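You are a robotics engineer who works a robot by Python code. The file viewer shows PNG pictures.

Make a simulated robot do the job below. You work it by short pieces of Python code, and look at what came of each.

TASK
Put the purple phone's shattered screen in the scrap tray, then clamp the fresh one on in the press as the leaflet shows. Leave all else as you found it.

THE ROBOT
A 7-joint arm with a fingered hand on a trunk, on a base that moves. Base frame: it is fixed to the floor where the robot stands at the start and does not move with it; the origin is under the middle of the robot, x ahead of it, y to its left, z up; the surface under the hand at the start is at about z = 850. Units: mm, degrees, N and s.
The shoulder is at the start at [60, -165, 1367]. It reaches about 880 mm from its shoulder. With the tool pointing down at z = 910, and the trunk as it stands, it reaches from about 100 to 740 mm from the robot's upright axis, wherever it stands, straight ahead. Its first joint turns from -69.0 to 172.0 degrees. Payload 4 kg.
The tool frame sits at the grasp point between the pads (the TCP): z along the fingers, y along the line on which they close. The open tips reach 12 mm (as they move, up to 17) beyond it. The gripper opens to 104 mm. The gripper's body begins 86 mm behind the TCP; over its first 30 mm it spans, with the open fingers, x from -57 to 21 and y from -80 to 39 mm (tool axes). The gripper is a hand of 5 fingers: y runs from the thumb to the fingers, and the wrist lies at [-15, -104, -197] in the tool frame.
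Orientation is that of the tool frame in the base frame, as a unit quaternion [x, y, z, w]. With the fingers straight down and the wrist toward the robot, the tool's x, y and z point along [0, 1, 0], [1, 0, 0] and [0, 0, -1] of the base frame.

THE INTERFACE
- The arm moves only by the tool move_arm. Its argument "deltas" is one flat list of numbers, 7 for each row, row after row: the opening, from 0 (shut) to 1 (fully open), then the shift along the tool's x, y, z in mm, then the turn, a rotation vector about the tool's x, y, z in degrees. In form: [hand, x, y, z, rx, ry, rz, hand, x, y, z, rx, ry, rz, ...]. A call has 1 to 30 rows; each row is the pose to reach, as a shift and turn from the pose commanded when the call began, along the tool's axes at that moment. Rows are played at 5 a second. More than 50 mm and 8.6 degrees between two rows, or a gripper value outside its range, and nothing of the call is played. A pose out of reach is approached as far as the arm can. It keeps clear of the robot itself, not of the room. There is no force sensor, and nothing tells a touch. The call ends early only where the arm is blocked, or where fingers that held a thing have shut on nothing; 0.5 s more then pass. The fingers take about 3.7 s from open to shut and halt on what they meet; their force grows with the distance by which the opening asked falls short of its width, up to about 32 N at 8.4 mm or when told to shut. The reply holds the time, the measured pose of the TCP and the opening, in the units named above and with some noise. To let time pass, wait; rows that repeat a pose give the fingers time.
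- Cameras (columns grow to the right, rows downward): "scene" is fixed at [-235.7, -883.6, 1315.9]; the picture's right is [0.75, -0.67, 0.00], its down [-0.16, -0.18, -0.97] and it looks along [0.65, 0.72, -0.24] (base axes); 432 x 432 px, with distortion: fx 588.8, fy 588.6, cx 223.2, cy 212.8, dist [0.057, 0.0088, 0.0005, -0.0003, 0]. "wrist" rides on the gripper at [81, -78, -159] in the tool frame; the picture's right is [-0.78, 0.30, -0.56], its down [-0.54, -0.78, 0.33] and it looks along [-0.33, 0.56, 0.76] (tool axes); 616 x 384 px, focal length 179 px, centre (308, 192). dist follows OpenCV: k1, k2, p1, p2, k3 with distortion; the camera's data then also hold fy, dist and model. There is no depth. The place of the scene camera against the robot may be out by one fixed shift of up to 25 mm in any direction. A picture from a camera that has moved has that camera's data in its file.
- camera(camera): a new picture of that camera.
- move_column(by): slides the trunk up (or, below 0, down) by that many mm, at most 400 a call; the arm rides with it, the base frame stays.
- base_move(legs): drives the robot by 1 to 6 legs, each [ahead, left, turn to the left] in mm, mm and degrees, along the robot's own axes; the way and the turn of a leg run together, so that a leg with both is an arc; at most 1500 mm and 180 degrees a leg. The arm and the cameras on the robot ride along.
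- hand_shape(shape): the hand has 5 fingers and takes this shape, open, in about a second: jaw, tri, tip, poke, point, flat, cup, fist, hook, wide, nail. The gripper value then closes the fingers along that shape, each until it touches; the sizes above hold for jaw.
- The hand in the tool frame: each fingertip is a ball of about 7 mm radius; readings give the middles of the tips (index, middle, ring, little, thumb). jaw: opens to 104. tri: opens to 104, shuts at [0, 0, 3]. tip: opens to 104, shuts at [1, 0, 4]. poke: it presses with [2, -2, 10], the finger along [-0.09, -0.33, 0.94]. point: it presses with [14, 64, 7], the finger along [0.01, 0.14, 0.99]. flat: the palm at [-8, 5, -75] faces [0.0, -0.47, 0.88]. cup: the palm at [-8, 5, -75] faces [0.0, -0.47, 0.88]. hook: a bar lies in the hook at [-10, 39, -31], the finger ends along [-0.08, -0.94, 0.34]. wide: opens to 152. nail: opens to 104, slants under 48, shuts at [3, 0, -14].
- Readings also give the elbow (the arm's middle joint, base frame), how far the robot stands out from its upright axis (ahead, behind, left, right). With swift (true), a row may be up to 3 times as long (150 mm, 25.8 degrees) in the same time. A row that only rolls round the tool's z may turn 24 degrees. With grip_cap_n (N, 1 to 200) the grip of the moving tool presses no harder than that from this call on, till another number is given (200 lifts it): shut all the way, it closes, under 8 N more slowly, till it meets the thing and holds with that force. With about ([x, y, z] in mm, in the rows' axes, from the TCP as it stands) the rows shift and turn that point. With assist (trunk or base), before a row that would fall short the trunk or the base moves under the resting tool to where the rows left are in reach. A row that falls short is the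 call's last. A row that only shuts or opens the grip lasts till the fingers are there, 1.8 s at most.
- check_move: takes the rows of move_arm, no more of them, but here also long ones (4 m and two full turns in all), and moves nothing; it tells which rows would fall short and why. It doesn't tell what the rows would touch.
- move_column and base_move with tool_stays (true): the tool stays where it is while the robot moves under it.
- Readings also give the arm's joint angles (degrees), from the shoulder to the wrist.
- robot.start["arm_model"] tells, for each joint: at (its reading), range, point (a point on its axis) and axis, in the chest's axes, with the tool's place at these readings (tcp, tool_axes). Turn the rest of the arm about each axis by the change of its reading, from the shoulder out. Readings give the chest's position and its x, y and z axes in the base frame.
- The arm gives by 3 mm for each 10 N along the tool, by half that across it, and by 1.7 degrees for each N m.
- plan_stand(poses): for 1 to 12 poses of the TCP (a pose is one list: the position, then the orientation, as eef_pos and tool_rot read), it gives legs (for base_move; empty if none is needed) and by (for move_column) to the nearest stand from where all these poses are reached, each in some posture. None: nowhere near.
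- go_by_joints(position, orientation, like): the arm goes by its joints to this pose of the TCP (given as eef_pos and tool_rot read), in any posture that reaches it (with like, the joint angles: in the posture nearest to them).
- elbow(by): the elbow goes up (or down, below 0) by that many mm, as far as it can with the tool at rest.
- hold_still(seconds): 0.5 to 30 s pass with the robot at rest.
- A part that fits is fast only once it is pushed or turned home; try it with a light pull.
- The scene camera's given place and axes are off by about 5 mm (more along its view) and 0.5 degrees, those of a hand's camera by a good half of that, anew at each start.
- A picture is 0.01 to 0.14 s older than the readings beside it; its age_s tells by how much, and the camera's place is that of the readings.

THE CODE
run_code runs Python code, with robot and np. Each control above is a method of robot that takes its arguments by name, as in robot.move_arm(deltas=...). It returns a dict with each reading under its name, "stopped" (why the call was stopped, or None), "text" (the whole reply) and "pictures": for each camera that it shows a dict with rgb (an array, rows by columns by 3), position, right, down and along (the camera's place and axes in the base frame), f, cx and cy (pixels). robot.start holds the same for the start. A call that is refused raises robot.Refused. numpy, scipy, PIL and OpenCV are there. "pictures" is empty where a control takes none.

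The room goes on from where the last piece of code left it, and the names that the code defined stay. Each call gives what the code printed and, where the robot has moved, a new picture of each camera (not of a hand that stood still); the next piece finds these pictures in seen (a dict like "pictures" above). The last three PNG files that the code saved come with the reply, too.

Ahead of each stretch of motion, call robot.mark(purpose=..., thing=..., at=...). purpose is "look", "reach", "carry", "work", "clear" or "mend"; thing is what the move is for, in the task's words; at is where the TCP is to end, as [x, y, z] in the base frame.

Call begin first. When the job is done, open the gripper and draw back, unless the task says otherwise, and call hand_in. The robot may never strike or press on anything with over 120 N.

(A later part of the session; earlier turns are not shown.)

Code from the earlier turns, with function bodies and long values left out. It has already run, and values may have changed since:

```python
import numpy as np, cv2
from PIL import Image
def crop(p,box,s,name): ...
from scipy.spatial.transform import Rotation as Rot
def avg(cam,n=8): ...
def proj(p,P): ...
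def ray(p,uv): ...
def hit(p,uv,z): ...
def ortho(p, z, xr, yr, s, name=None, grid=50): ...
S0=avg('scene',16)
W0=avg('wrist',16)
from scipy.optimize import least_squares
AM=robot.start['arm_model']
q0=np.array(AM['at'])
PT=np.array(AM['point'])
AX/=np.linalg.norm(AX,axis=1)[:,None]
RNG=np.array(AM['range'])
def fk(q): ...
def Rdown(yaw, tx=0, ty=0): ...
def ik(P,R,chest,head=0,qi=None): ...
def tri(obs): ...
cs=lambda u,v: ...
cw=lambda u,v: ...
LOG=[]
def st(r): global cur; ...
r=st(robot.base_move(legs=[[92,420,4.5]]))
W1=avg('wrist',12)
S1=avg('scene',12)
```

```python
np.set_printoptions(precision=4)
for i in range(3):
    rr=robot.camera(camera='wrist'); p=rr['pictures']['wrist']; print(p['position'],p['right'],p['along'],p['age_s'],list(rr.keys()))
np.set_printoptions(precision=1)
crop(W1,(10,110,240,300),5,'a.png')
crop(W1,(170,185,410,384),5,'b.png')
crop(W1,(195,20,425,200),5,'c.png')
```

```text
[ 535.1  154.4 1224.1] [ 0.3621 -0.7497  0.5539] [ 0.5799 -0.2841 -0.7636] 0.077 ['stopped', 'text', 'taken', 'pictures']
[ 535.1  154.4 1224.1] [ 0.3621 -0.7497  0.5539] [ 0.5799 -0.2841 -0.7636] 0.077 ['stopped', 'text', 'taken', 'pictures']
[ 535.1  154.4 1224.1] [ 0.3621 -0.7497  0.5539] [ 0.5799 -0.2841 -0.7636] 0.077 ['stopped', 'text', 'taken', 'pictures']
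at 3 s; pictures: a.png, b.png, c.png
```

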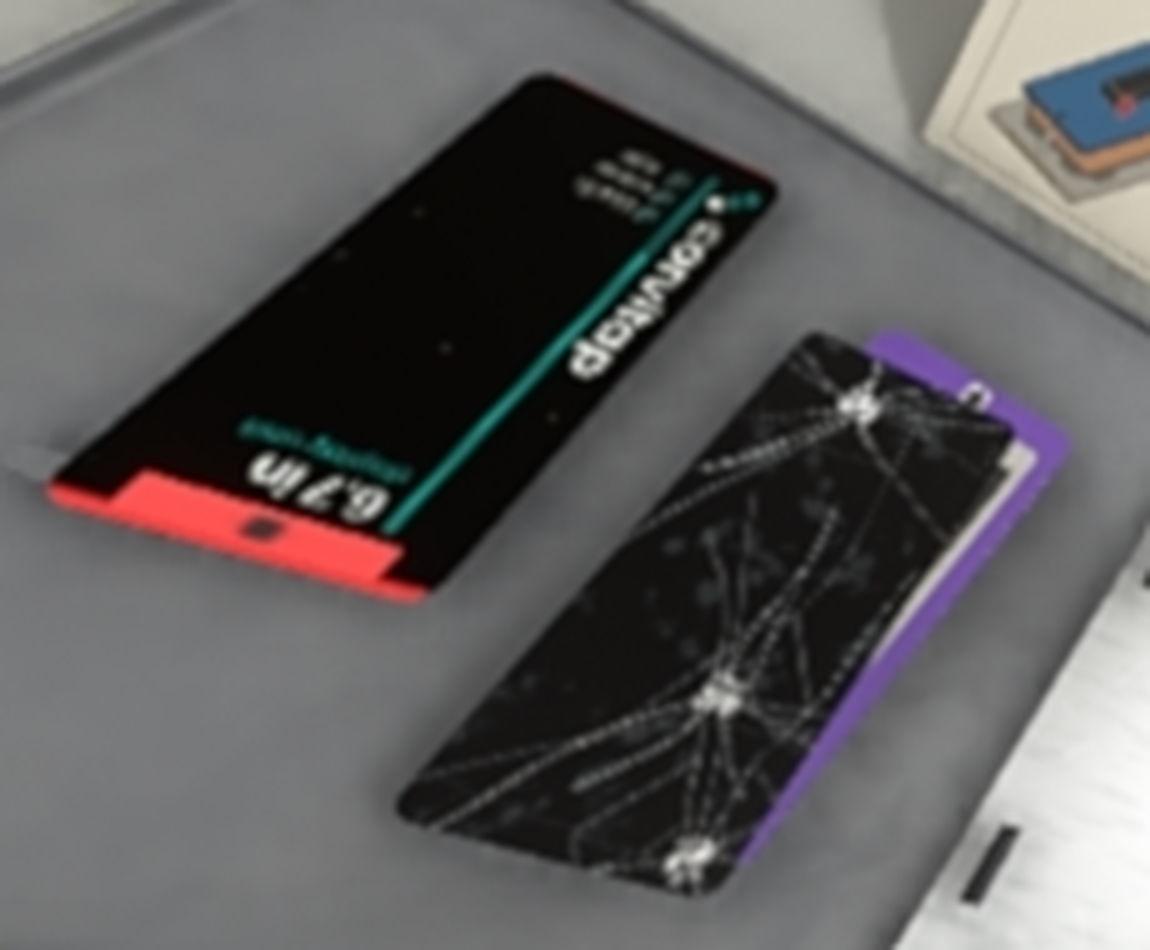

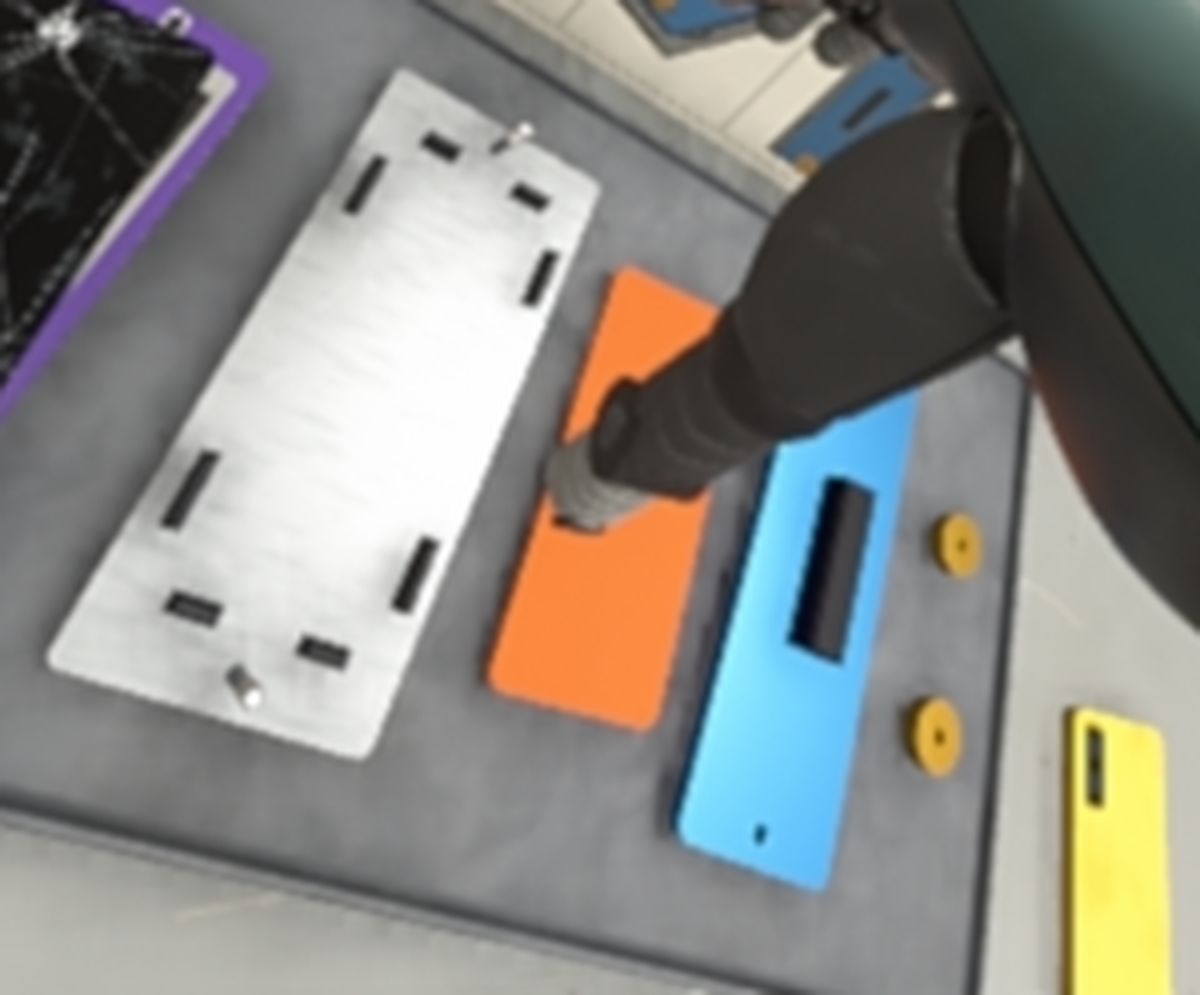

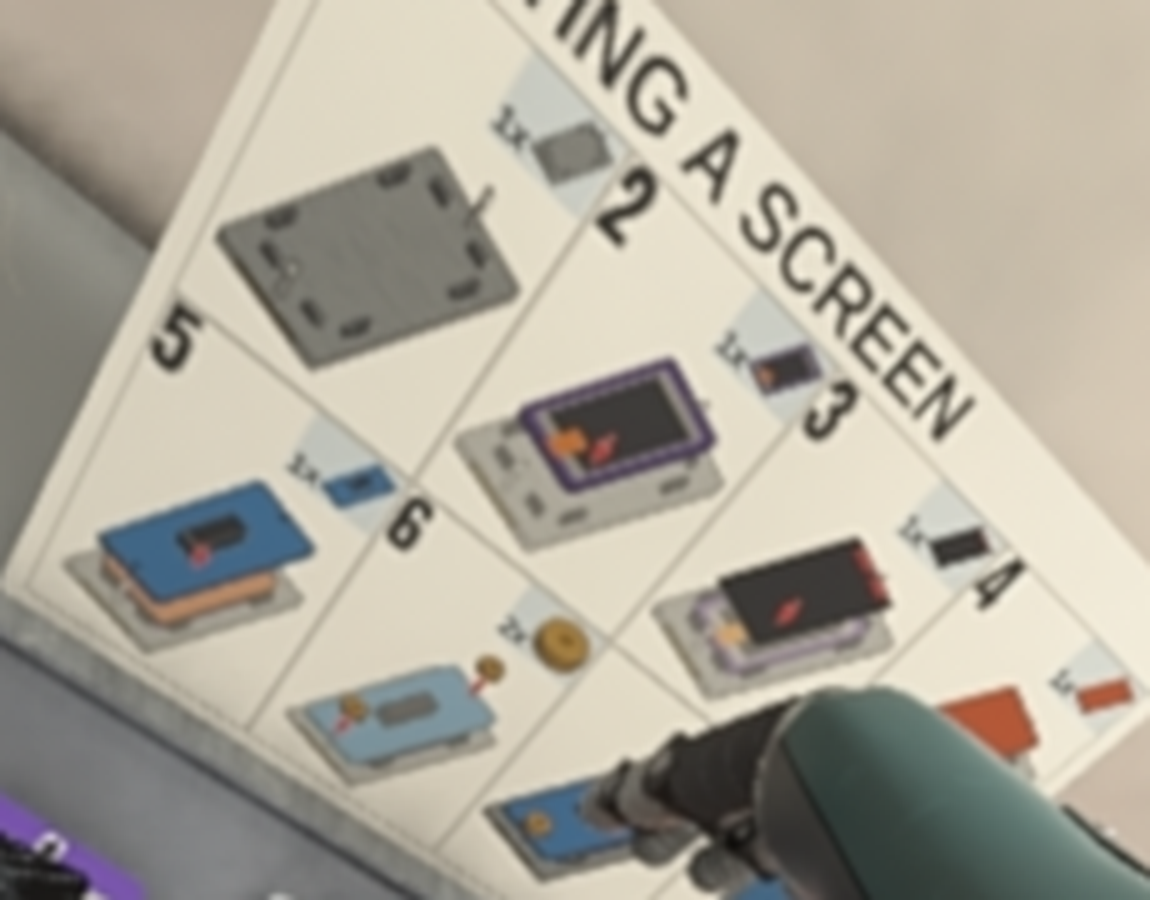

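```python
ca=lambda u,v:(10+u/5-.5,110+v/5-.5); cb=lambda u,v:(170+u/5-.5,185+v/5-.5); cs2=lambda u,v:(110+u/10-.5,225+v/10-.5)
for n,a,b in [('hole near',(760,835),(387,608)),('nut near',(940,737),(680,621)),('nut far',(962,545),(757,516)),('press corner',(602,184),(323,141)),('stud tip',(524,130),(131,3))]:
    print(n,*tri([(W1,cb(*a)),(W0,cw(*b))]))
for n,a,b in [('crack1',(858,403),(757,223)),('crack2',(718,694),(532,327)),('crack3',(692,858),(458,384))]:
    print(n,*tri([(W1,ca(*a)),(S0,cs2(*b))]))
for n,a,b in [('stud near tip',(251,697),(170,152)),('stud far tip',(524,130),(531,38)),('corner',(368,762),(246,286)),('corner',(45,662),(58,216))]:
    print(n,*tri([(W1,cb(*a)),(S0,cs(*b))]))
def Rof(r): return Rot.from_quat(r['tool_rot']).as_matrix()
def camR(p): return np.stack([p['right'],p['down'],p['along']],1)
np.set_printoptions(precision=4)
for p,rr in [(W0,robot.start),(W1,cur)]:
    R=Rof(rr); print(R.T@(p['position']-rr['eef_pos'])); print((R.T@camR(p)).T)
np.set_printoptions(precision=1)
crop(S1,(185,130,275,200),10,'a.png')
crop(S0,(335,175,432,255),10,'b.png')
crop(W0,(260,140,400,310),6,'c.png')
```

```text
hole near [ 519.1 -151.5  867.5] [array([-0.2,  0.4]), array([ 0.6, -0.3])]
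nut near [ 578.7 -237.9  867.7] [array([-0.3,  0.5]), array([ 0.5, -0.5])]
nut far [ 658.9 -231.   867. ] [array([-0.3,  0.4]), array([ 0.5, -0.4])]
press corner [708.4  28.2 861.5] [array([-0.7,  0.7]), array([ 1.1, -0.7])]
stud tip [694.5  78.7 885.7] [array([-1.4,  1.3]), array([ 2.4, -1.3])]
crack1 [632.4 230.5 881.5] [array([-0.8,  0.2]), array([ 0.5, -0.1])]
crack2 [542.8 200.7 880.9] [array([-1.9,  0.6]), array([0.9, 0. ])]
crack3 [506.6 177.8 880.6] [array([-3.1,  1.3]), array([1.4, 0.1])]
stud near tip [499.5  67.5 906. ] [array([-1.5,  1. ]), array([ 0.9, -0.1])]
stud far tip [688.8  82.3 906.3] [array([ 0., -0.]), array([ 0., -0.])]
corner [492.2  14.7 872.5] [array([-1.8,  1.3]), array([ 1.4, -0.2])]
corner [484.9 115.7 872.2] [array([-1.9,  1.1]), array([1.1, 0. ])]
[  79.6914  -76.9127 -159.6   ]
[[-0.7757  0.2985 -0.5561]
 [-0.5367 -0.7755  0.3323]
 [-0.3321  0.5563  0.7618]]
[  80.8825  -79.6617 -159.8734]
[[-0.7773  0.2954 -0.5554]
 [-0.5331 -0.7782  0.3321]
 [-0.3341  0.5543  0.7624]]
at 3 s; pictures: a.png, b.png, c.png
```

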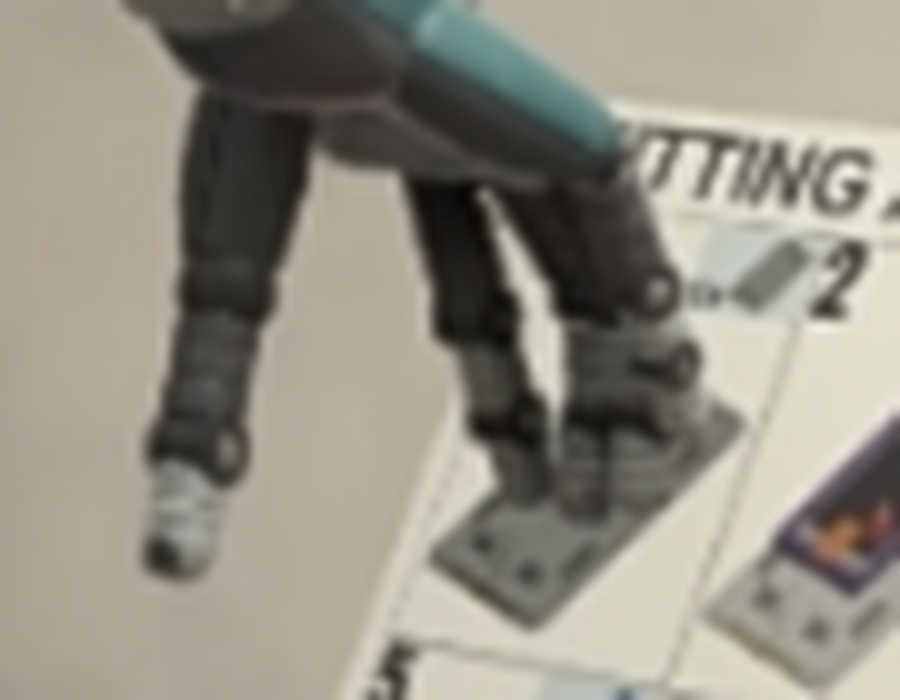

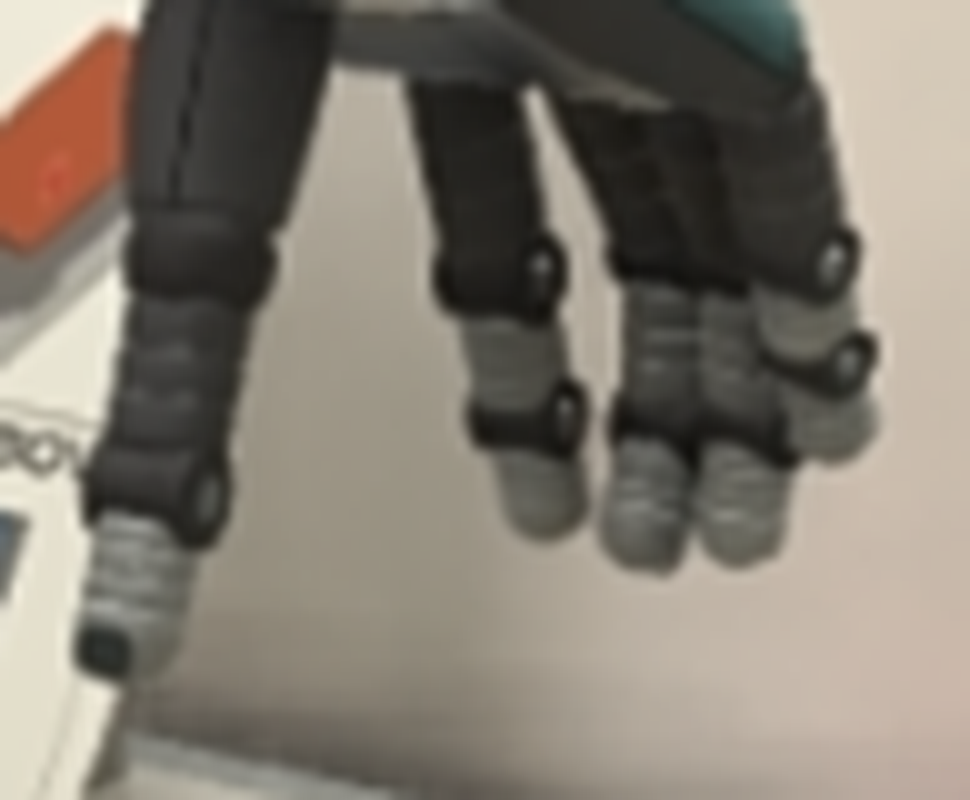

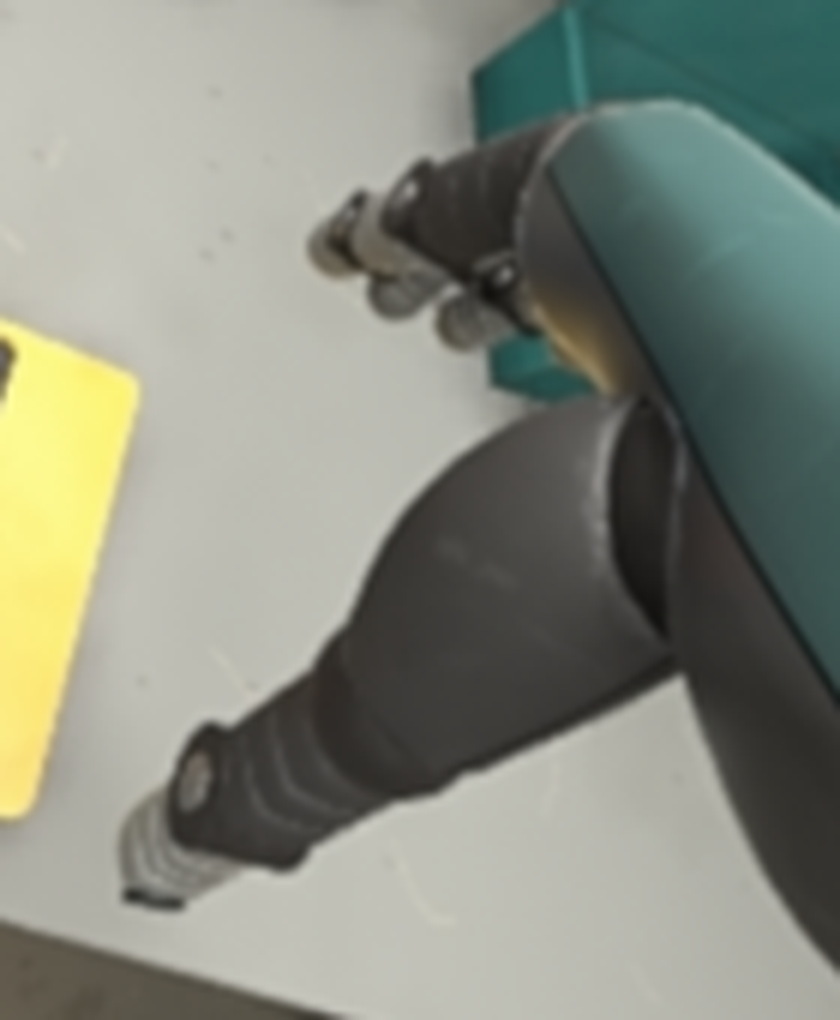

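```python
from scipy.spatial.transform import Slerp
CAMP=np.array([80.6,-78.3,-159.5]); CAMR=Rot.from_matrix([Rof(robot.start).T@camR(W0),Rof(cur).T@camR(W1)]).mean().as_matrix()
def tcp_from_cam(p):
    R=Rot.from_matrix(camR(p)@CAMR.T).as_matrix(); return p['position']-R@CAMP,R
CP=(np.array(cur['eef_pos'])+tcp_from_cam(W1)[0])/2; CR=Rot.from_matrix([Rof(cur),tcp_from_cam(W1)[1]]).mean().as_matrix(); CG=1.0
def rows_to(poses):
    out=[]
    for P,R,g in poses:
        out+= [float(g)]+list(CR.T@(np.array(P)-CP))+list(np.degrees(Rot.from_matrix(CR.T@R).as_rotvec()))
    return [float(x) for x in out]
def path(wps,step=35,dang=8.0,start=None):
    P0,R0,g0=start or (CP,CR,CG); out=[]
    for w in wps:
        P,R,g=w[:3]; s=w[3] if len(w)>3 else step
        P=np.array(P,float); R=R0 if R is None else R; g=g0 if g is None else g
        rv=Rot.from_matrix(R0.T@R).as_rotvec()
        n=max(1,int(np.ceil(max(np.linalg.norm(P-P0)/s,np.degrees(np.linalg.norm(rv))/dang)-1e-6)))
        for i in range(1,n+1):
            t=i/n; out.append((P0+(P-P0)*t,R0@Rot.from_rotvec(rv*t).as_matrix(),g0+(g-g0)*t))
        P0,R0,g0=P,R,g
    return out
HIST=[]
def play(poses,**kw):
    global CP,CR,CG
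    r=st(robot.move_arm(deltas=rows_to(poses),**kw))
    CP,CR,CG=np.array(poses[-1][0],float),poses[-1][1],poses[-1][2]
    e=np.array(r['eef_pos'])-CP; er=np.degrees(Rot.from_matrix(Rof(r)@CR.T).as_rotvec())
    print('  rows',len(poses),'meas-cmd',e,np.round(er,2).tolist())
    if 'wrist' in r['pictures']:
        p,R=tcp_from_cam(r['pictures']['wrist']); print('  cam-cmd',p-CP,np.round(np.degrees(Rot.from_matrix(R@CR.T).as_rotvec()),2).tolist())
    print('  tips',r['fingertips'])
    HIST.append((CP.copy(),CR.copy(),r))
    if r['stopped']: print(r['text'])
    return r
def chk(poses): print(robot.check_move(deltas=rows_to(poses))['text'])
VW={'W0':W0,'W1':W1}; VS={'S0':S0,'S1':S1}
W0['r']=robot.start; W1['r']=cur; S0['r']=robot.start; S1['r']=cur
def snap(n=8):
    k=len(VW); w=avg('wrist',n); s=avg('scene',n)
    for p in (w,s): p['r']=cur; p['CP']=CP.copy(); p['CR']=CR.copy()
    VW['W%d'%k]=w; VS['S%d'%k]=s; print('view',k); return w,s
pp=path([((575,213,1060),Rdown(97.3),1.0)])
chk(pp)
robot.mark(purpose='reach',thing="purple phone's shattered screen",at=[575,213,1060])
play(pp)
w,s=snap()
crop(w,(0,0,616,384),2.2,'a.png')
ortho(w,868,(400,900),(-300,650),1.4,'b.png')
```

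```text
every row is in reach
fingertips at the last pose, as now bent (base frame): [[560.0, 271.0, 1058.0], [577.0, 274.0, 1057.0], [594.0, 276.0, 1061.0], [609.0, 276.0, 1080.0], [581.0, 155.0, 1059.0]]
t 6.5 pos [573.1, 214.2, 1060.5] rot [-0.064, 0.998, 0.0, -0.002] w 103.5 stopped None
  q [41.7, 59.4, -41.4, 92.6, 102.5, -82.6, -70.8] base [78.0, 419.8, 4.5] chest [77.5, 417.4, 1367.1]
  rows 12 meas-cmd [-1.9  1.2  0.5] [-0.01, 0.23, 0.04]
  tips [[6.8, 58.3, 3.3], [-11.6, 59.0, 3.8], [-28.2, 58.5, 0.3], [-42.9, 56.9, -19.3], [0.2, -59.3, 2.1]]
view 2
at 7 s; pictures: scene, wrist, a.png, b.png
```

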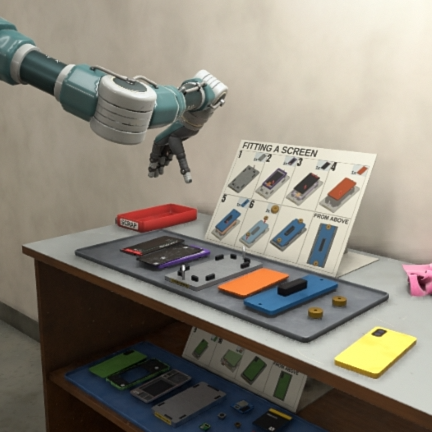

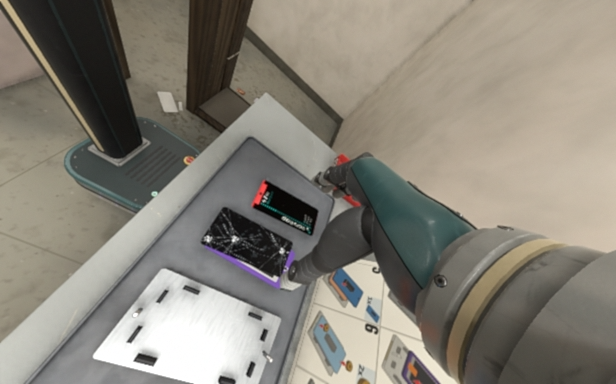

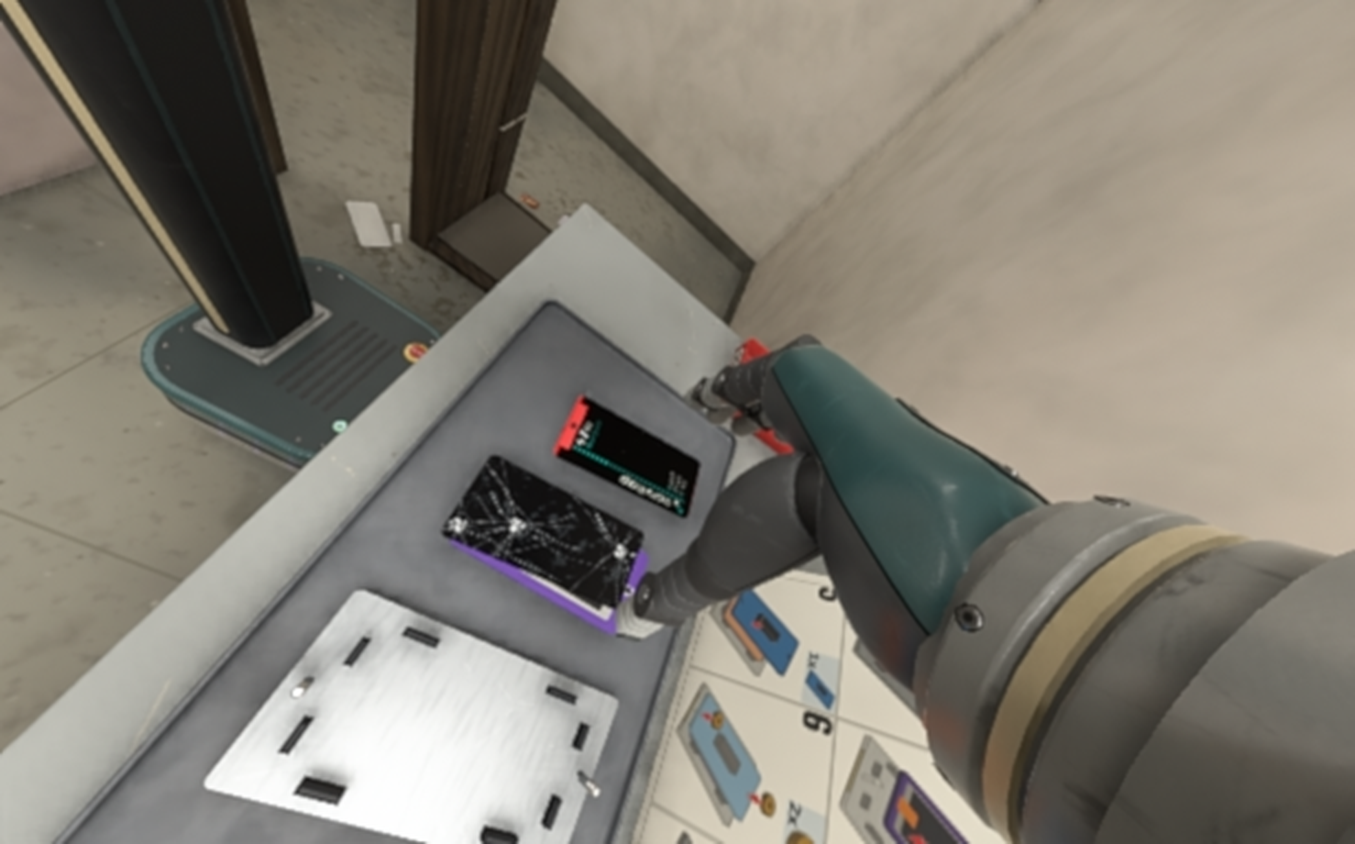

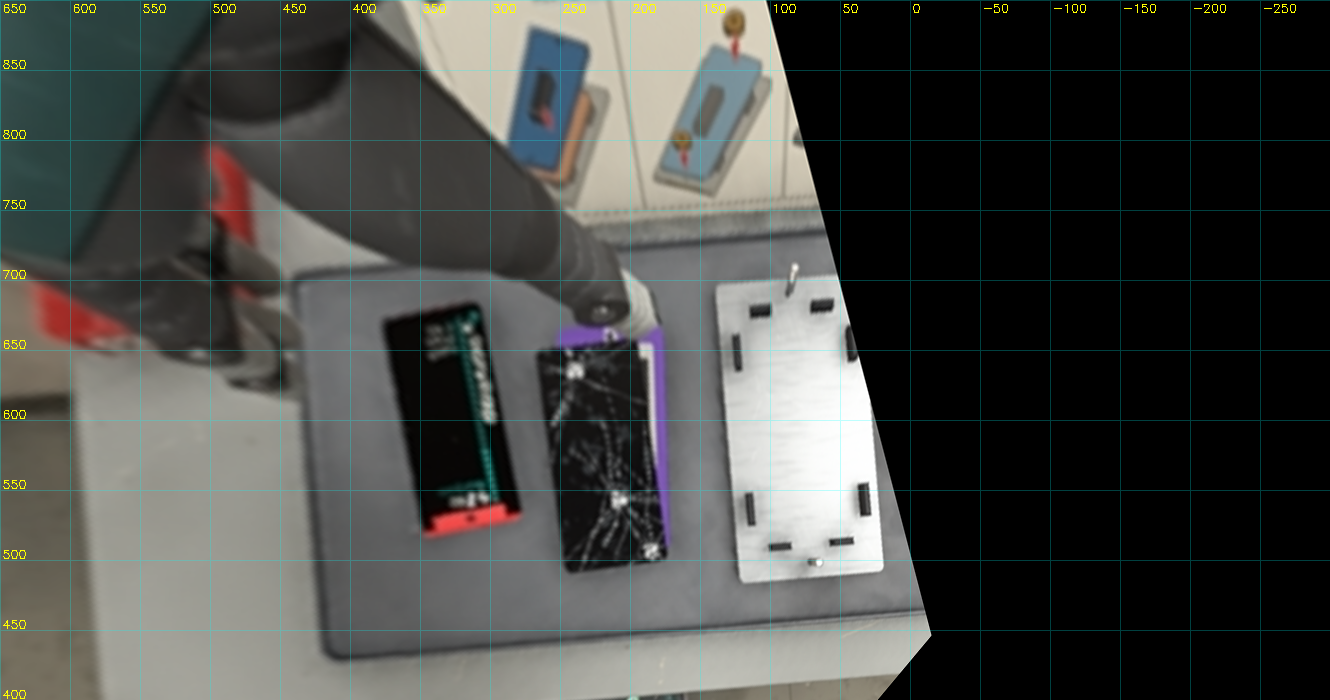

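```python
robot.mark(purpose='reach',thing="purple phone's shattered screen",at=[575,213,930])
def column(by,**kw):
    global CP
    r=st(robot.move_column(by=by,**kw))
    if not kw.get('tool_stays'): CP=CP+[0,0,by]
    print('  meas-cmd',np.array(r['eef_pos'])-CP); HIST.append((CP.copy(),CR.copy(),r)); return r
column(-130)
w,s=snap()
for k in ('W2','W3'):
    p,R=tcp_from_cam(VW[k]); print(p,VW[k]['r']['eef_pos'],np.round(np.degrees(Rot.from_matrix(R@CR.T).as_rotvec()),2).tolist())
crop(w,(0,0,616,384),2.2,'a.png')
ortho(w,868,(440,740),(0,450),3,'b.png')
print('furniture foot',hit(VW['W2'],(187,110),0),hit(VW['W2'],(215,130),0),hit(VW['W2'],(130,78),0),'paper',hit(VW['W2'],(165,112),0),hit(VW['W2'],(178,112),0))
```

```text
t 8.7 pos [574.8, 214.6, 932.1] rot [-0.062, 0.998, 0.001, -0.002] w 103.5 stopped None
  q [42.7, 60.0, -42.9, 92.7, 103.3, -82.0, -70.9] base [78.0, 419.8, 4.5] chest [78.6, 416.7, 1236.5]
  meas-cmd [-0.2  1.6  2.1]
view 3
[ 574.   214.7 1061.2] [573.1, 214.2, 1060.5] [0.02, 0.22, -0.19]
[573.3 214.2 931.1] [574.8, 214.6, 932.1] [0.08, 0.16, -0.13]
furniture foot [-148.1  935.3    0. ] [ 59.5 954.8   0. ] [-463.6  851.6    0. ] paper [-200.3  815.7    0. ] [-163.9  877.1    0. ]
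at 9 s; pictures: scene, wrist, a.png, b.png
```

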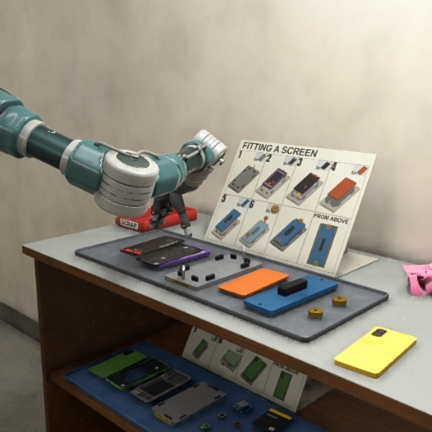

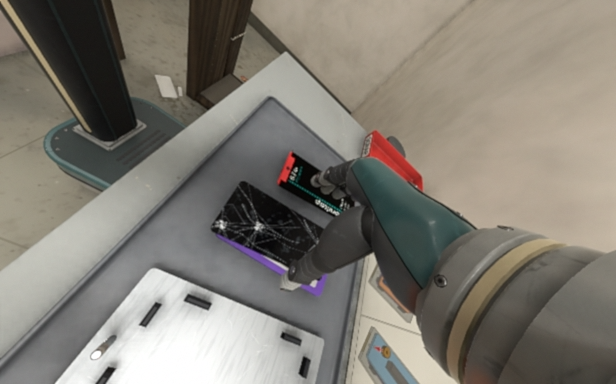

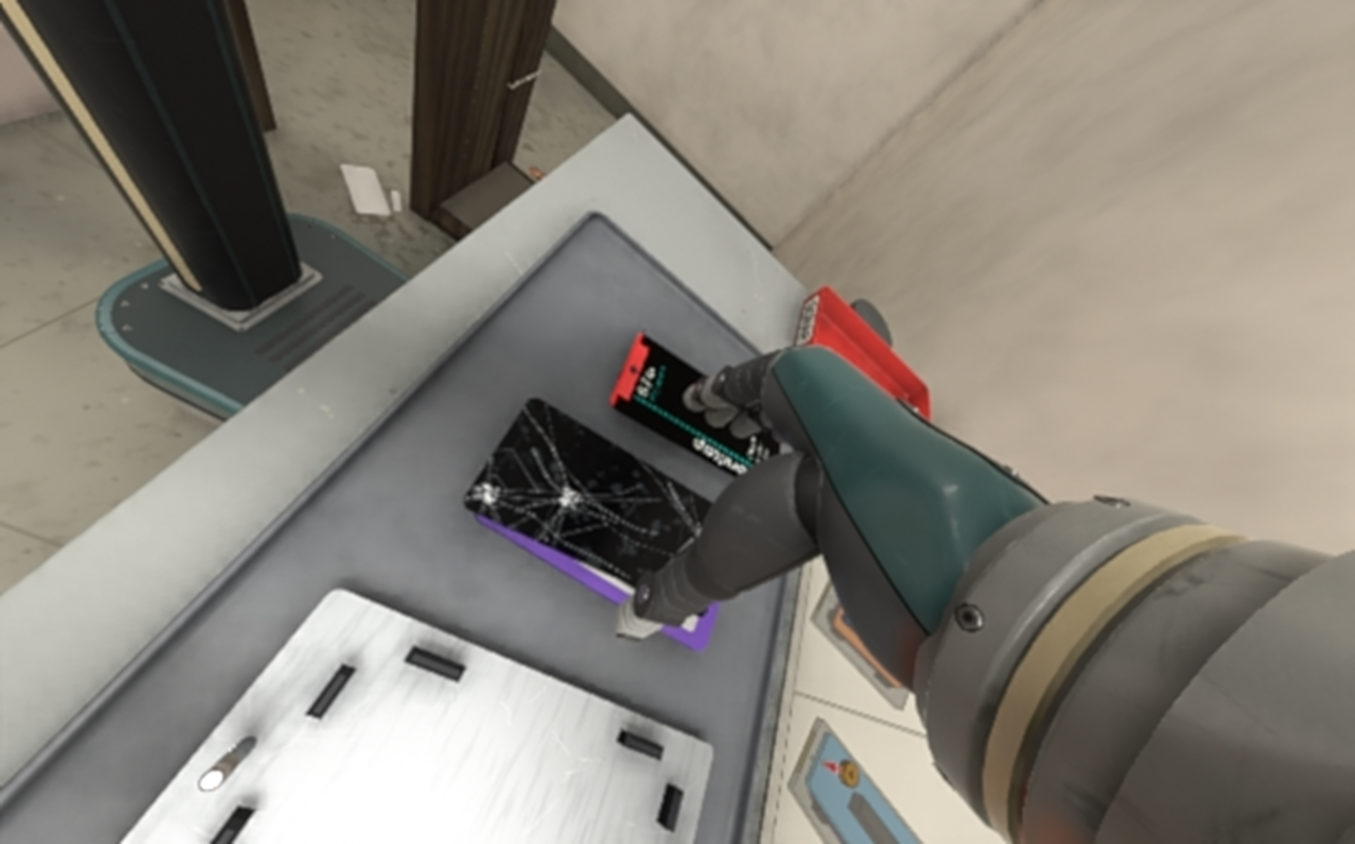

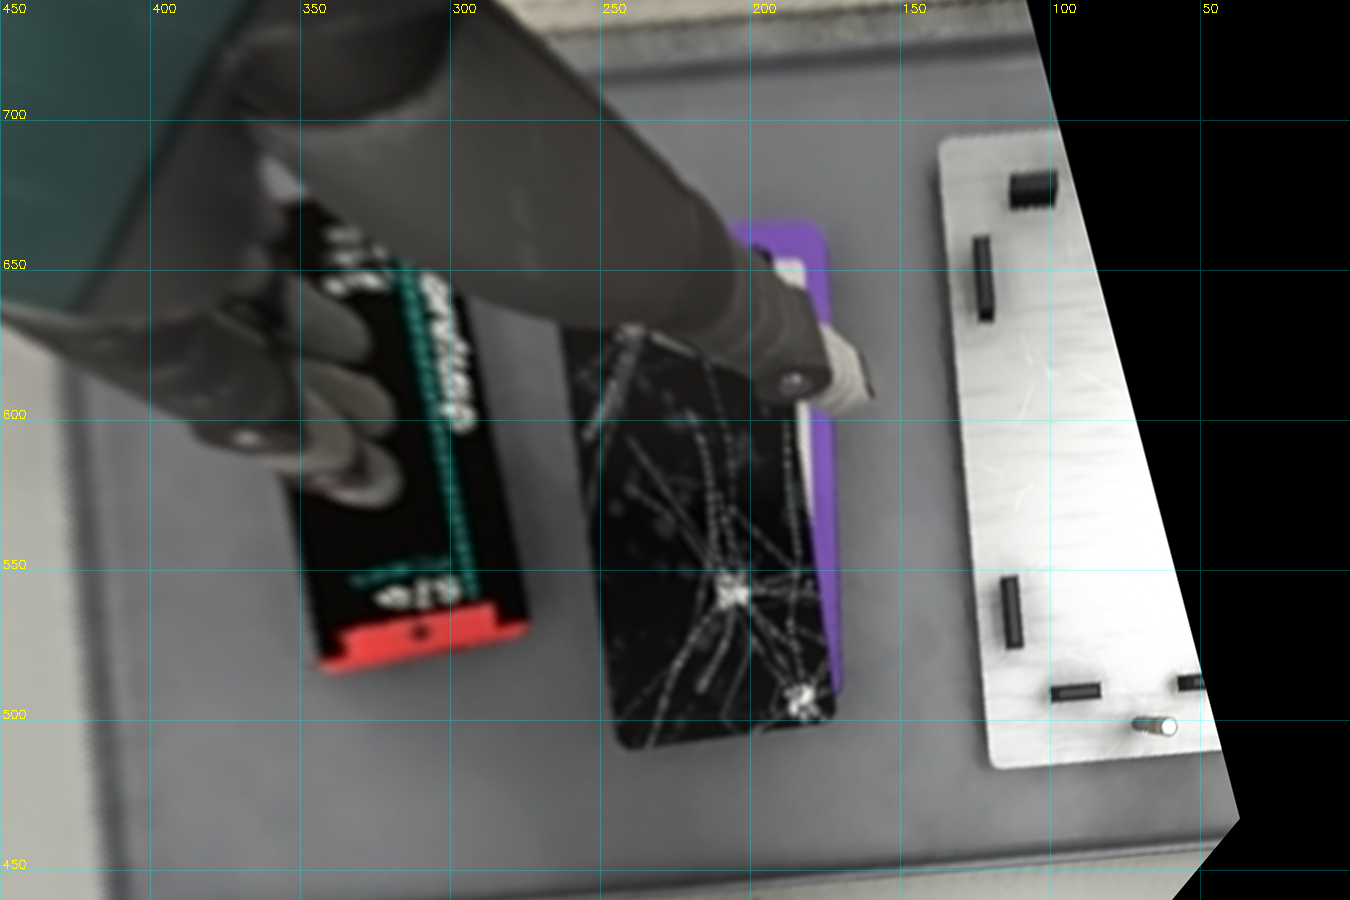

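```python
def draw(p,box,s,items,name=None):
    im=Image.fromarray(p['rgb']).crop(box); im=np.array(im.resize((int(im.width*s),int(im.height*s)),Image.BICUBIC))
    T=lambda uv:((np.asarray(uv)-box[:2]+.5)*s-.5)
    for it in items:
        if it[0]=='ball':
            c=np.array(it[1],float); d=c-p['position']; d/=np.linalg.norm(d); a=np.cross(d,[0.3,0.5,1]); a/=np.linalg.norm(a); b=np.cross(d,a)
            t=np.linspace(0,2*np.pi,40); P=c+it[2]*(np.outer(np.cos(t),a)+np.outer(np.sin(t),b)); 
            cv2.polylines(im,[np.round(T(proj(p,P))*16).astype(np.int32)],True,(0,255,0),1,cv2.LINE_AA,4)
        elif it[0]=='poly':
            cv2.polylines(im,[np.round(T(proj(p,np.array(it[1],float)))*16).astype(np.int32)],True,it[2] if len(it)>2 else (255,255,0),1,cv2.LINE_AA,4)
        elif it[0]=='px':
            for uv in it[1]: cv2.circle(im,tuple(np.round(T(uv)).astype(int).tolist()),2,it[2] if len(it)>2 else (255,0,0),-1)
    if name: Image.fromarray(im).save(name)
    return im
def tipsW(p):
    P,R=tcp_from_cam(p); return P+np.array(p['r']['fingertips'])@R.T
draw(W0,(270,155,370,300),7,[('ball',t,7) for t in tipsW(W0)],'a.png')
draw(VS['S2'],(135,130,205,195),12,[('ball',t,7) for t in tipsW(VW['W2'])],'b.png')
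ims=[ortho(VW[k],866,(470,720),(0,390),1.8,grid=0) for k in('W1','W2','W3')]+[ortho(S0,880,(470,720),(0,390),1.8,grid=0)]
Image.fromarray(np.vstack([np.hstack(ims[:2]),np.hstack(ims[2:])])).save('c.png')
```

```text
at 9 s; pictures: a.png, b.png, c.png
```

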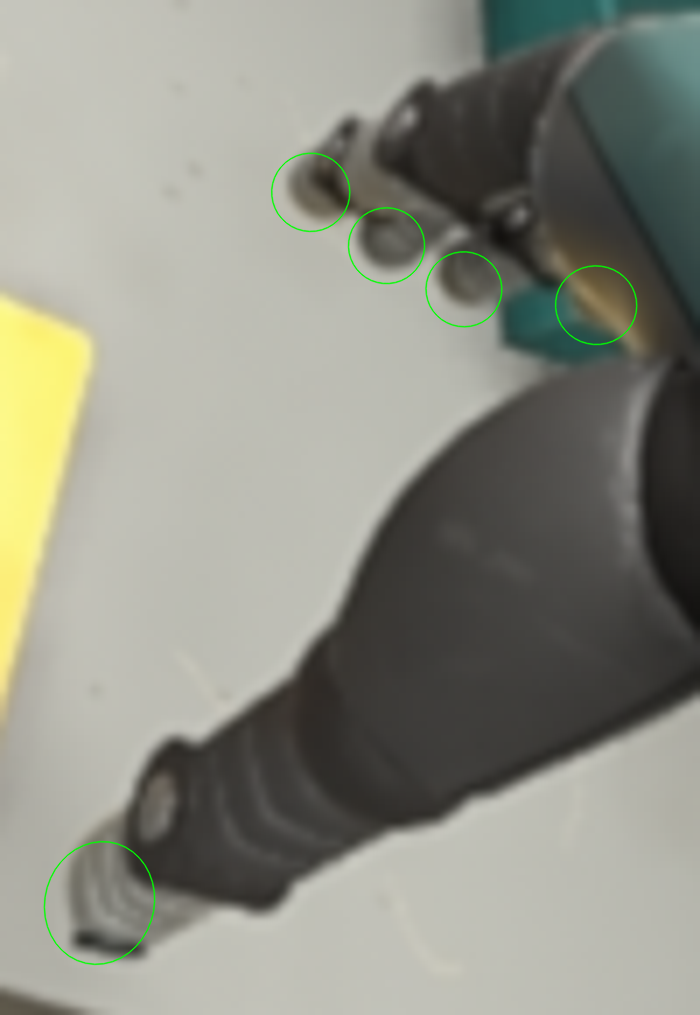

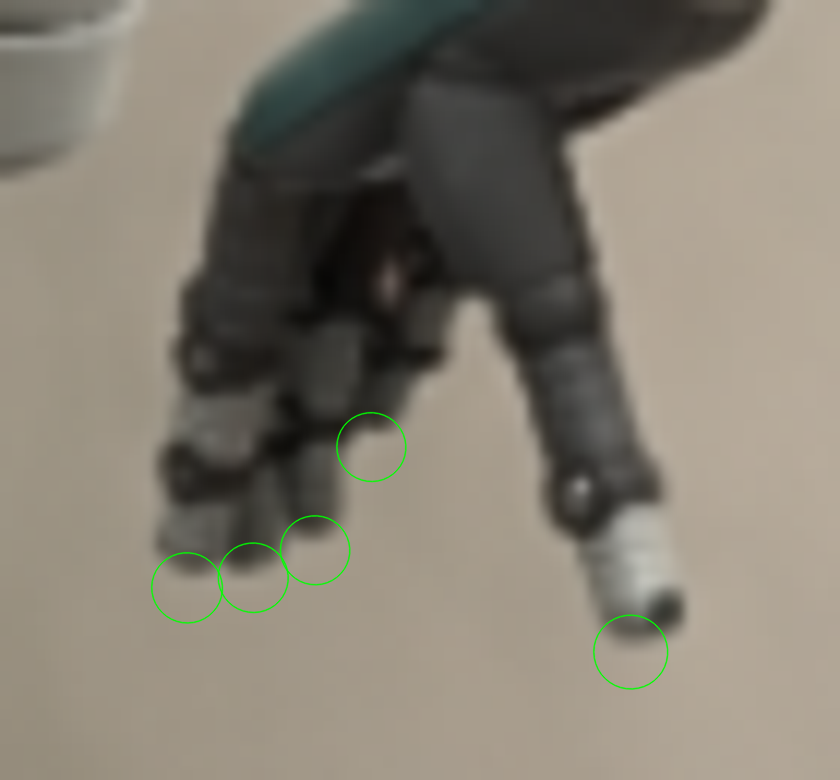

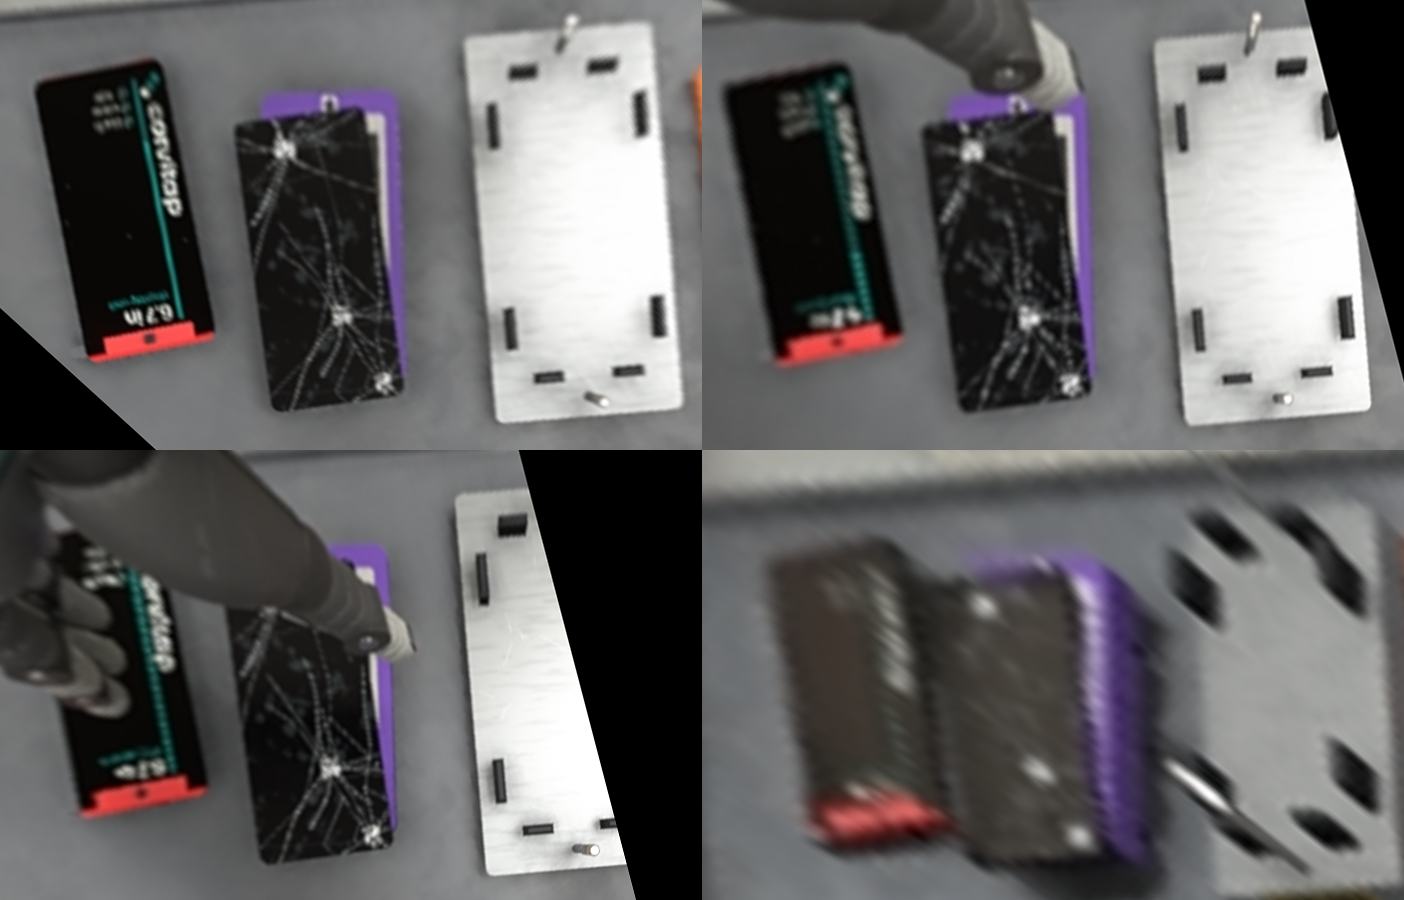

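```python
PAR={}; PRI={}
def par(n,v,sig):
    PAR[n]=np.array(v,float); PRI[n]=(np.array(v,float),np.broadcast_to(np.array(sig,float),np.shape(v)).copy())
par('wm',np.zeros(6),[3,3,3,.5,.5,.5]); par('wi',[0,-.5,-.5,0],[.008,1,1,.002]); par('sm',np.zeros(6),[15,15,15,.6,.6,.6]); par('si',[0],[.005])
def rv(v): return cv2.Rodrigues(np.radians(np.array(v,float)))[0]
NOM={}
def addview(k):
    p=VW[k]; P,R=tcp_from_cam(p); r=p['r']
    NOM[k]=((P+np.array(r['eef_pos']))/2,Rot.from_matrix([R,Rof(r)]).mean().as_matrix()); par('v'+k,np.zeros(6),[.45,.45,.45,.08,.08,.08])
def tcp(k,A=PAR):
    P,R=NOM[k]; d=A['v'+k]; return P+d[:3],rv(d[3:])@R
def cam(k,A=PAR):
    if k[0]=='W':
        P,R=tcp(k,A); m=A['wm']; Rc=R@CAMR@rv(m[3:]); i=A['wi']
        return dict(rgb=VW[k]['rgb'],position=P+R@(CAMP+m[:3]),right=Rc[:,0],down=Rc[:,1],along=Rc[:,2],f=178.9*(1+i[0]),cx=308+i[1],cy=192+i[2],dist=np.array([i[3],0,0,0,0]),r=VW[k]['r'])
    m=A['sm']; Rc=SR0@rv(m[3:]); p=dict(VS[k]); p.update(position=S0['position']+m[:3],right=Rc[:,0],down=Rc[:,1],along=Rc[:,2],f=588.8*(1+A['si'][0]),fy=588.6*(1+A['si'][0])); return p
SR0=Rot.from_matrix(camR(S0)).as_matrix()
for k in VW: addview(k)
OBS={}
def opt(k,name,uv,sig=.5,fn=None):
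    OBS[(k,name)]=('p',k,fn or (lambda A,n=name:A[n]),np.array(uv,float),sig)
def resid(A,keys,detail=False):
    cams={}; out=[]
    for key in keys:
        o=OBS[key]; k=o[1]
        if k not in cams: cams[k]=cam(k,A)
        if o[0]=='p': r=(proj(cams[k],o[2](A)[None])[0]-o[3])
        elif o[0]=='e':
            a,b=proj(cams[k],np.array(o[2](A))); d=(b-a)/np.linalg.norm(b-a); r=(o[3]-a)@np.array([-d[1],d[0]])
            if len(o)>5: r=r-o[5]*A['bias'][0 if k[0]=='W' else 1]
        else: r=o[2](A,cams[k])
        if detail: print(key,np.round(r,2).tolist())
        out.append(r/o[4])
    return np.concatenate(out)
def solve(free=None,keys=None,show=(),loss='soft_l1'):
    free=list(PAR) if free is None else free; keys=list(OBS) if keys is None else keys
    idx={};n=0
    for f in free: idx[f]=slice(n,n+len(PAR[f])); n+=len(PAR[f])
    mu=np.concatenate([PRI[f][0] for f in free]); sg=np.concatenate([PRI[f][1] for f in free]); sc=np.minimum(sg,1)
    x0=np.concatenate([PAR[f] for f in free])
    def F(u):
        x=x0+u*sc; A=dict(PAR)
        for f in free: A[f]=x[idx[f]]
        return np.r_[resid(A,keys),(x-mu)/sg]
    s=least_squares(F,np.zeros(n),loss=loss,f_scale=2.0,max_nfev=15,xtol=1e-5,ftol=1e-5,x_scale=10.)
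    x=x0+s.x*sc; sd=np.sqrt(np.diag(np.linalg.inv(s.jac.T@s.jac)))*sc
    for f in free: PAR[f]=x[idx[f]]
    print('cost',round(s.cost,1),'n',len(s.fun)-n)
    for f in (free if show=='all' else show): print(f,np.round(PAR[f],4 if f in('wi','si') else 2).tolist(),'+-',np.round(sd[idx[f]],3 if f in('wi','si') else 2).tolist())
# fingertips
def tipfn(k,i): return lambda A: (lambda P,R:P+R@np.array(VW[k]['r']['fingertips'][i]))(*tcp(k,A))
for i,(u,v) in {0:(320,186),1:(393,236),2:(472,275)}.items(): opt('W0','tip%d'%i,(270+(u+.5)/7-.5,155+(v+.5)/7-.5),1.0,tipfn('W0',i))
for i,(u,v) in {0:(193,539),1:(250,536),2:(308,503),4:(638,602)}.items(): opt('S2','tip%d'%i,(135+(u+.5)/12-.5,130+(v+.5)/12-.5),.7,tipfn('W2',i))
for i,(u,v) in {0:(545,502),1:(645,533),2:(739,527),3:(832,421),4:(132,635)}.items(): opt('S0','tip%d'%i,(335+u/10-.5,175+v/10-.5),.8,tipfn('W0',i))
opt('S1','tip4',(185+177/10-.5,130+548/10-.5),.7,tipfn('W1',4))
def o2p(k,u,v,ox=0,oy=0): return proj(VW[k],np.array([[720-(v-oy)/1.8,390-(u-ox)/1.8,866]]))[0]
pts={'crack1':{'W1':o2p('W1',284,149),'W2':o2p('W2',972,151,702),'S0':cs2(757,223)},
'crack2':{'W1':o2p('W1',342,316),'W2':o2p('W2',1029,318,702),'W3':o2p('W3',330,771,0,450),'S0':cs2(532,327)},
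'crack3':{'W1':o2p('W1',384,382),'W2':o2p('W2',1071,384,702),'W3':o2p('W3',372,834,0,450),'S0':cs2(458,384)},
'fdot':{'W1':o2p('W1',149,339),'W2':o2p('W2',837,342,702),'W3':o2p('W3',142,793,0,450)},
'stipN':{'W1':cb(251,697),'W2':o2p('W2',1287,399,702),'W3':o2p('W3',593,851,0,450),'S0':cs(170,152)},
'stipF':{'W1':cb(524,130),'W2':o2p('W2',1256,18,702),'S0':cs(531,38)},
'holeN':{'W1':cb(760,835),'W0':cw(387,608),'S0':cs(631,385)},
'holeF':{'W0':cw(668,362),'S0':cs(999,238)},
'nutN':{'W1':cb(940,737),'W0':cw(680,621),'S0':cs(963,421)},
'nutF':{'W1':cb(962,545),'W0':cw(757,516),'S0':cs(1106,351)},
'pcFR':{'W1':cb(602,184),'W0':cw(325,141),'S0':cs(647,141)},
'pcNL':{'W1':cb(44,663),'W2':o2p('W2',1185,427,702),'W3':o2p('W3',486,877,0,450),'S0':cs(56,216)},
'pcNR':{'W1':cb(368,763),'W2':o2p('W2',1372,410,702),'S0':cs(246,286)},
'pcFL':{'W1':o2p('W1',463,37),'W2':o2p('W2',1153,40,702),'W3':o2p('W3',454,493,0,450)}}
for n,d in pts.items():
    par(n,tri([(cam(k),uv) for k,uv in d.items()])[0],100)
    for k,uv in d.items(): opt(k,n,uv,.5)
import time; t=time.time(); solve(show='all'); print(time.time()-t); _=resid(PAR,list(OBS),True)
```

```text
cost 11.4 n 116
wm [1.81, -1.88, -0.71, -0.18, -0.23, 0.35] +- [1.05, 1.22, 1.43, 0.21, 0.23, 0.11]
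wi [-0.0019, -0.4091, -0.7733, 0.0002] +- [0.004, 0.654, 0.653, 0.002]
sm [-4.66, -3.73, -12.38, 0.15, 0.07, -0.14] +- [5.85, 3.89, 3.69, 0.17, 0.18, 0.18]
si [-0.0014] +- [0.005]
vW0 [0.04, -0.04, 0.09, 0.0, -0.0, 0.0] +- [0.44, 0.45, 0.44, 0.08, 0.08, 0.08]
vW1 [-0.17, 0.12, -0.1, 0.01, 0.01, -0.05] +- [0.41, 0.42, 0.41, 0.08, 0.08, 0.07]
vW2 [0.27, -0.08, -0.06, -0.0, -0.02, -0.0] +- [0.41, 0.4, 0.41, 0.08, 0.08, 0.07]
vW3 [-0.13, 0.0, 0.08, 0.0, 0.01, 0.04] +- [0.39, 0.39, 0.43, 0.08, 0.08, 0.08]
crack1 [633.23, 233.39, 870.0] +- [1.05, 1.01, 1.89]
crack2 [540.94, 202.22, 869.9] +- [0.64, 0.75, 1.62]
crack3 [505.03, 179.55, 869.7] +- [0.57, 0.65, 1.55]
fdot [529.3, 313.13, 860.34] +- [0.75, 2.21, 3.86]
stipN [496.22, 65.87, 895.67] +- [0.56, 0.61, 1.28]
stipF [689.8, 81.06, 896.29] +- [1.09, 0.79, 1.58]
holeN [514.94, -148.13, 868.14] +- [0.78, 0.87, 1.13]
holeF [709.06, -139.9, 868.53] +- [2.49, 1.85, 2.22]
nutN [573.82, -235.24, 867.29] +- [1.02, 0.96, 1.25]
nutF [653.73, -229.01, 867.18] +- [1.23, 1.07, 1.38]
pcFR [704.67, 29.76, 862.99] +- [1.22, 1.24, 1.5]
pcNL [480.9, 116.6, 861.59] +- [0.56, 0.53, 1.45]
pcNR [488.86, 12.05, 862.44] +- [0.67, 0.76, 1.3]
pcFL [696.34, 133.77, 864.71] +- [2.44, 0.75, 3.66]
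2.5393781661987305
('W0', 'tip0') [0.02, -0.63]
('W0', 'tip1') [0.31, -0.3]
('W0', 'tip2') [-0.02, 0.22]
('S2', 'tip0') [-0.55, 0.17]
('S2', 'tip1') [0.18, -0.36]
('S2', 'tip2') [0.49, 0.16]
('S2', 'tip4') [-0.69, 0.04]
('S0', 'tip0') [-0.23, 0.09]
('S0', 'tip1') [0.15, -0.54]
('S0', 'tip2') [0.18, 0.04]
('S0', 'tip3') [-0.08, 0.4]
('S0', 'tip4') [-0.2, 0.27]
('S1', 'tip4') [0.32, 0.02]
('W1', 'crack1') [0.11, 0.05]
('W2', 'crack1') [0.13, 0.01]
('S0', 'crack1') [-0.25, 0.05]
('W1', 'crack2') [-0.14, 0.19]
('W2', 'crack2') [-0.19, 0.1]
('W3', 'crack2') [0.42, 0.22]
('S0', 'crack2') [-0.27, 0.1]
('W1', 'crack3') [0.01, -0.25]
('W2', 'crack3') [0.14, 0.2]
('W3', 'crack3') [-0.36, -0.35]
('S0', 'crack3') [0.28, -0.04]
('W1', 'fdot') [0.21, -0.12]
('W2', 'fdot') [0.13, -0.06]
('W3', 'fdot') [-0.29, -0.44]
('W1', 'stipN') [0.14, 0.08]
('W2', 'stipN') [0.1, -0.16]
('W3', 'stipN') [-0.02, 0.04]
('S0', 'stipN') [-0.03, 0.06]
('W1', 'stipF') [0.2, 0.0]
('W2', 'stipF') [-0.1, -0.18]
('S0', 'stipF') [0.15, -0.08]
('W1', 'holeN') [0.04, -0.11]
('W0', 'holeN') [-0.01, 0.12]
('S0', 'holeN') [-0.07, -0.08]
('W0', 'holeF') [-0.01, 0.0]
('S0', 'holeF') [0.01, -0.0]
('W1', 'nutN') [-0.12, 0.03]
('W0', 'nutN') [0.08, 0.01]
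('S0', 'nutN') [-0.02, -0.07]
('W1', 'nutF') [0.08, 0.02]
('W0', 'nutF') [0.02, -0.09]
('S0', 'nutF') [-0.06, 0.1]
('W1', 'pcFR') [-0.31, 0.19]
('W0', 'pcFR') [-0.01, -0.08]
('S0', 'pcFR') [0.37, -0.06]
('W1', 'pcNL') [-0.52, 0.22]
('W2', 'pcNL') [0.28, 0.54]
('W3', 'pcNL') [0.08, 0.31]
('S0', 'pcNL') [-0.51, 0.01]
('W1', 'pcNR') [-0.29, -0.16]
('W2', 'pcNR') [-0.2, -0.15]
('S0', 'pcNR') [0.62, -0.13]
('W1', 'pcFL') [0.17, 0.1]
('W2', 'pcFL') [-0.04, 0.17]
('W3', 'pcFL') [0.06, -0.21]
at 9 s; pictures: none, as the robot has not moved
```

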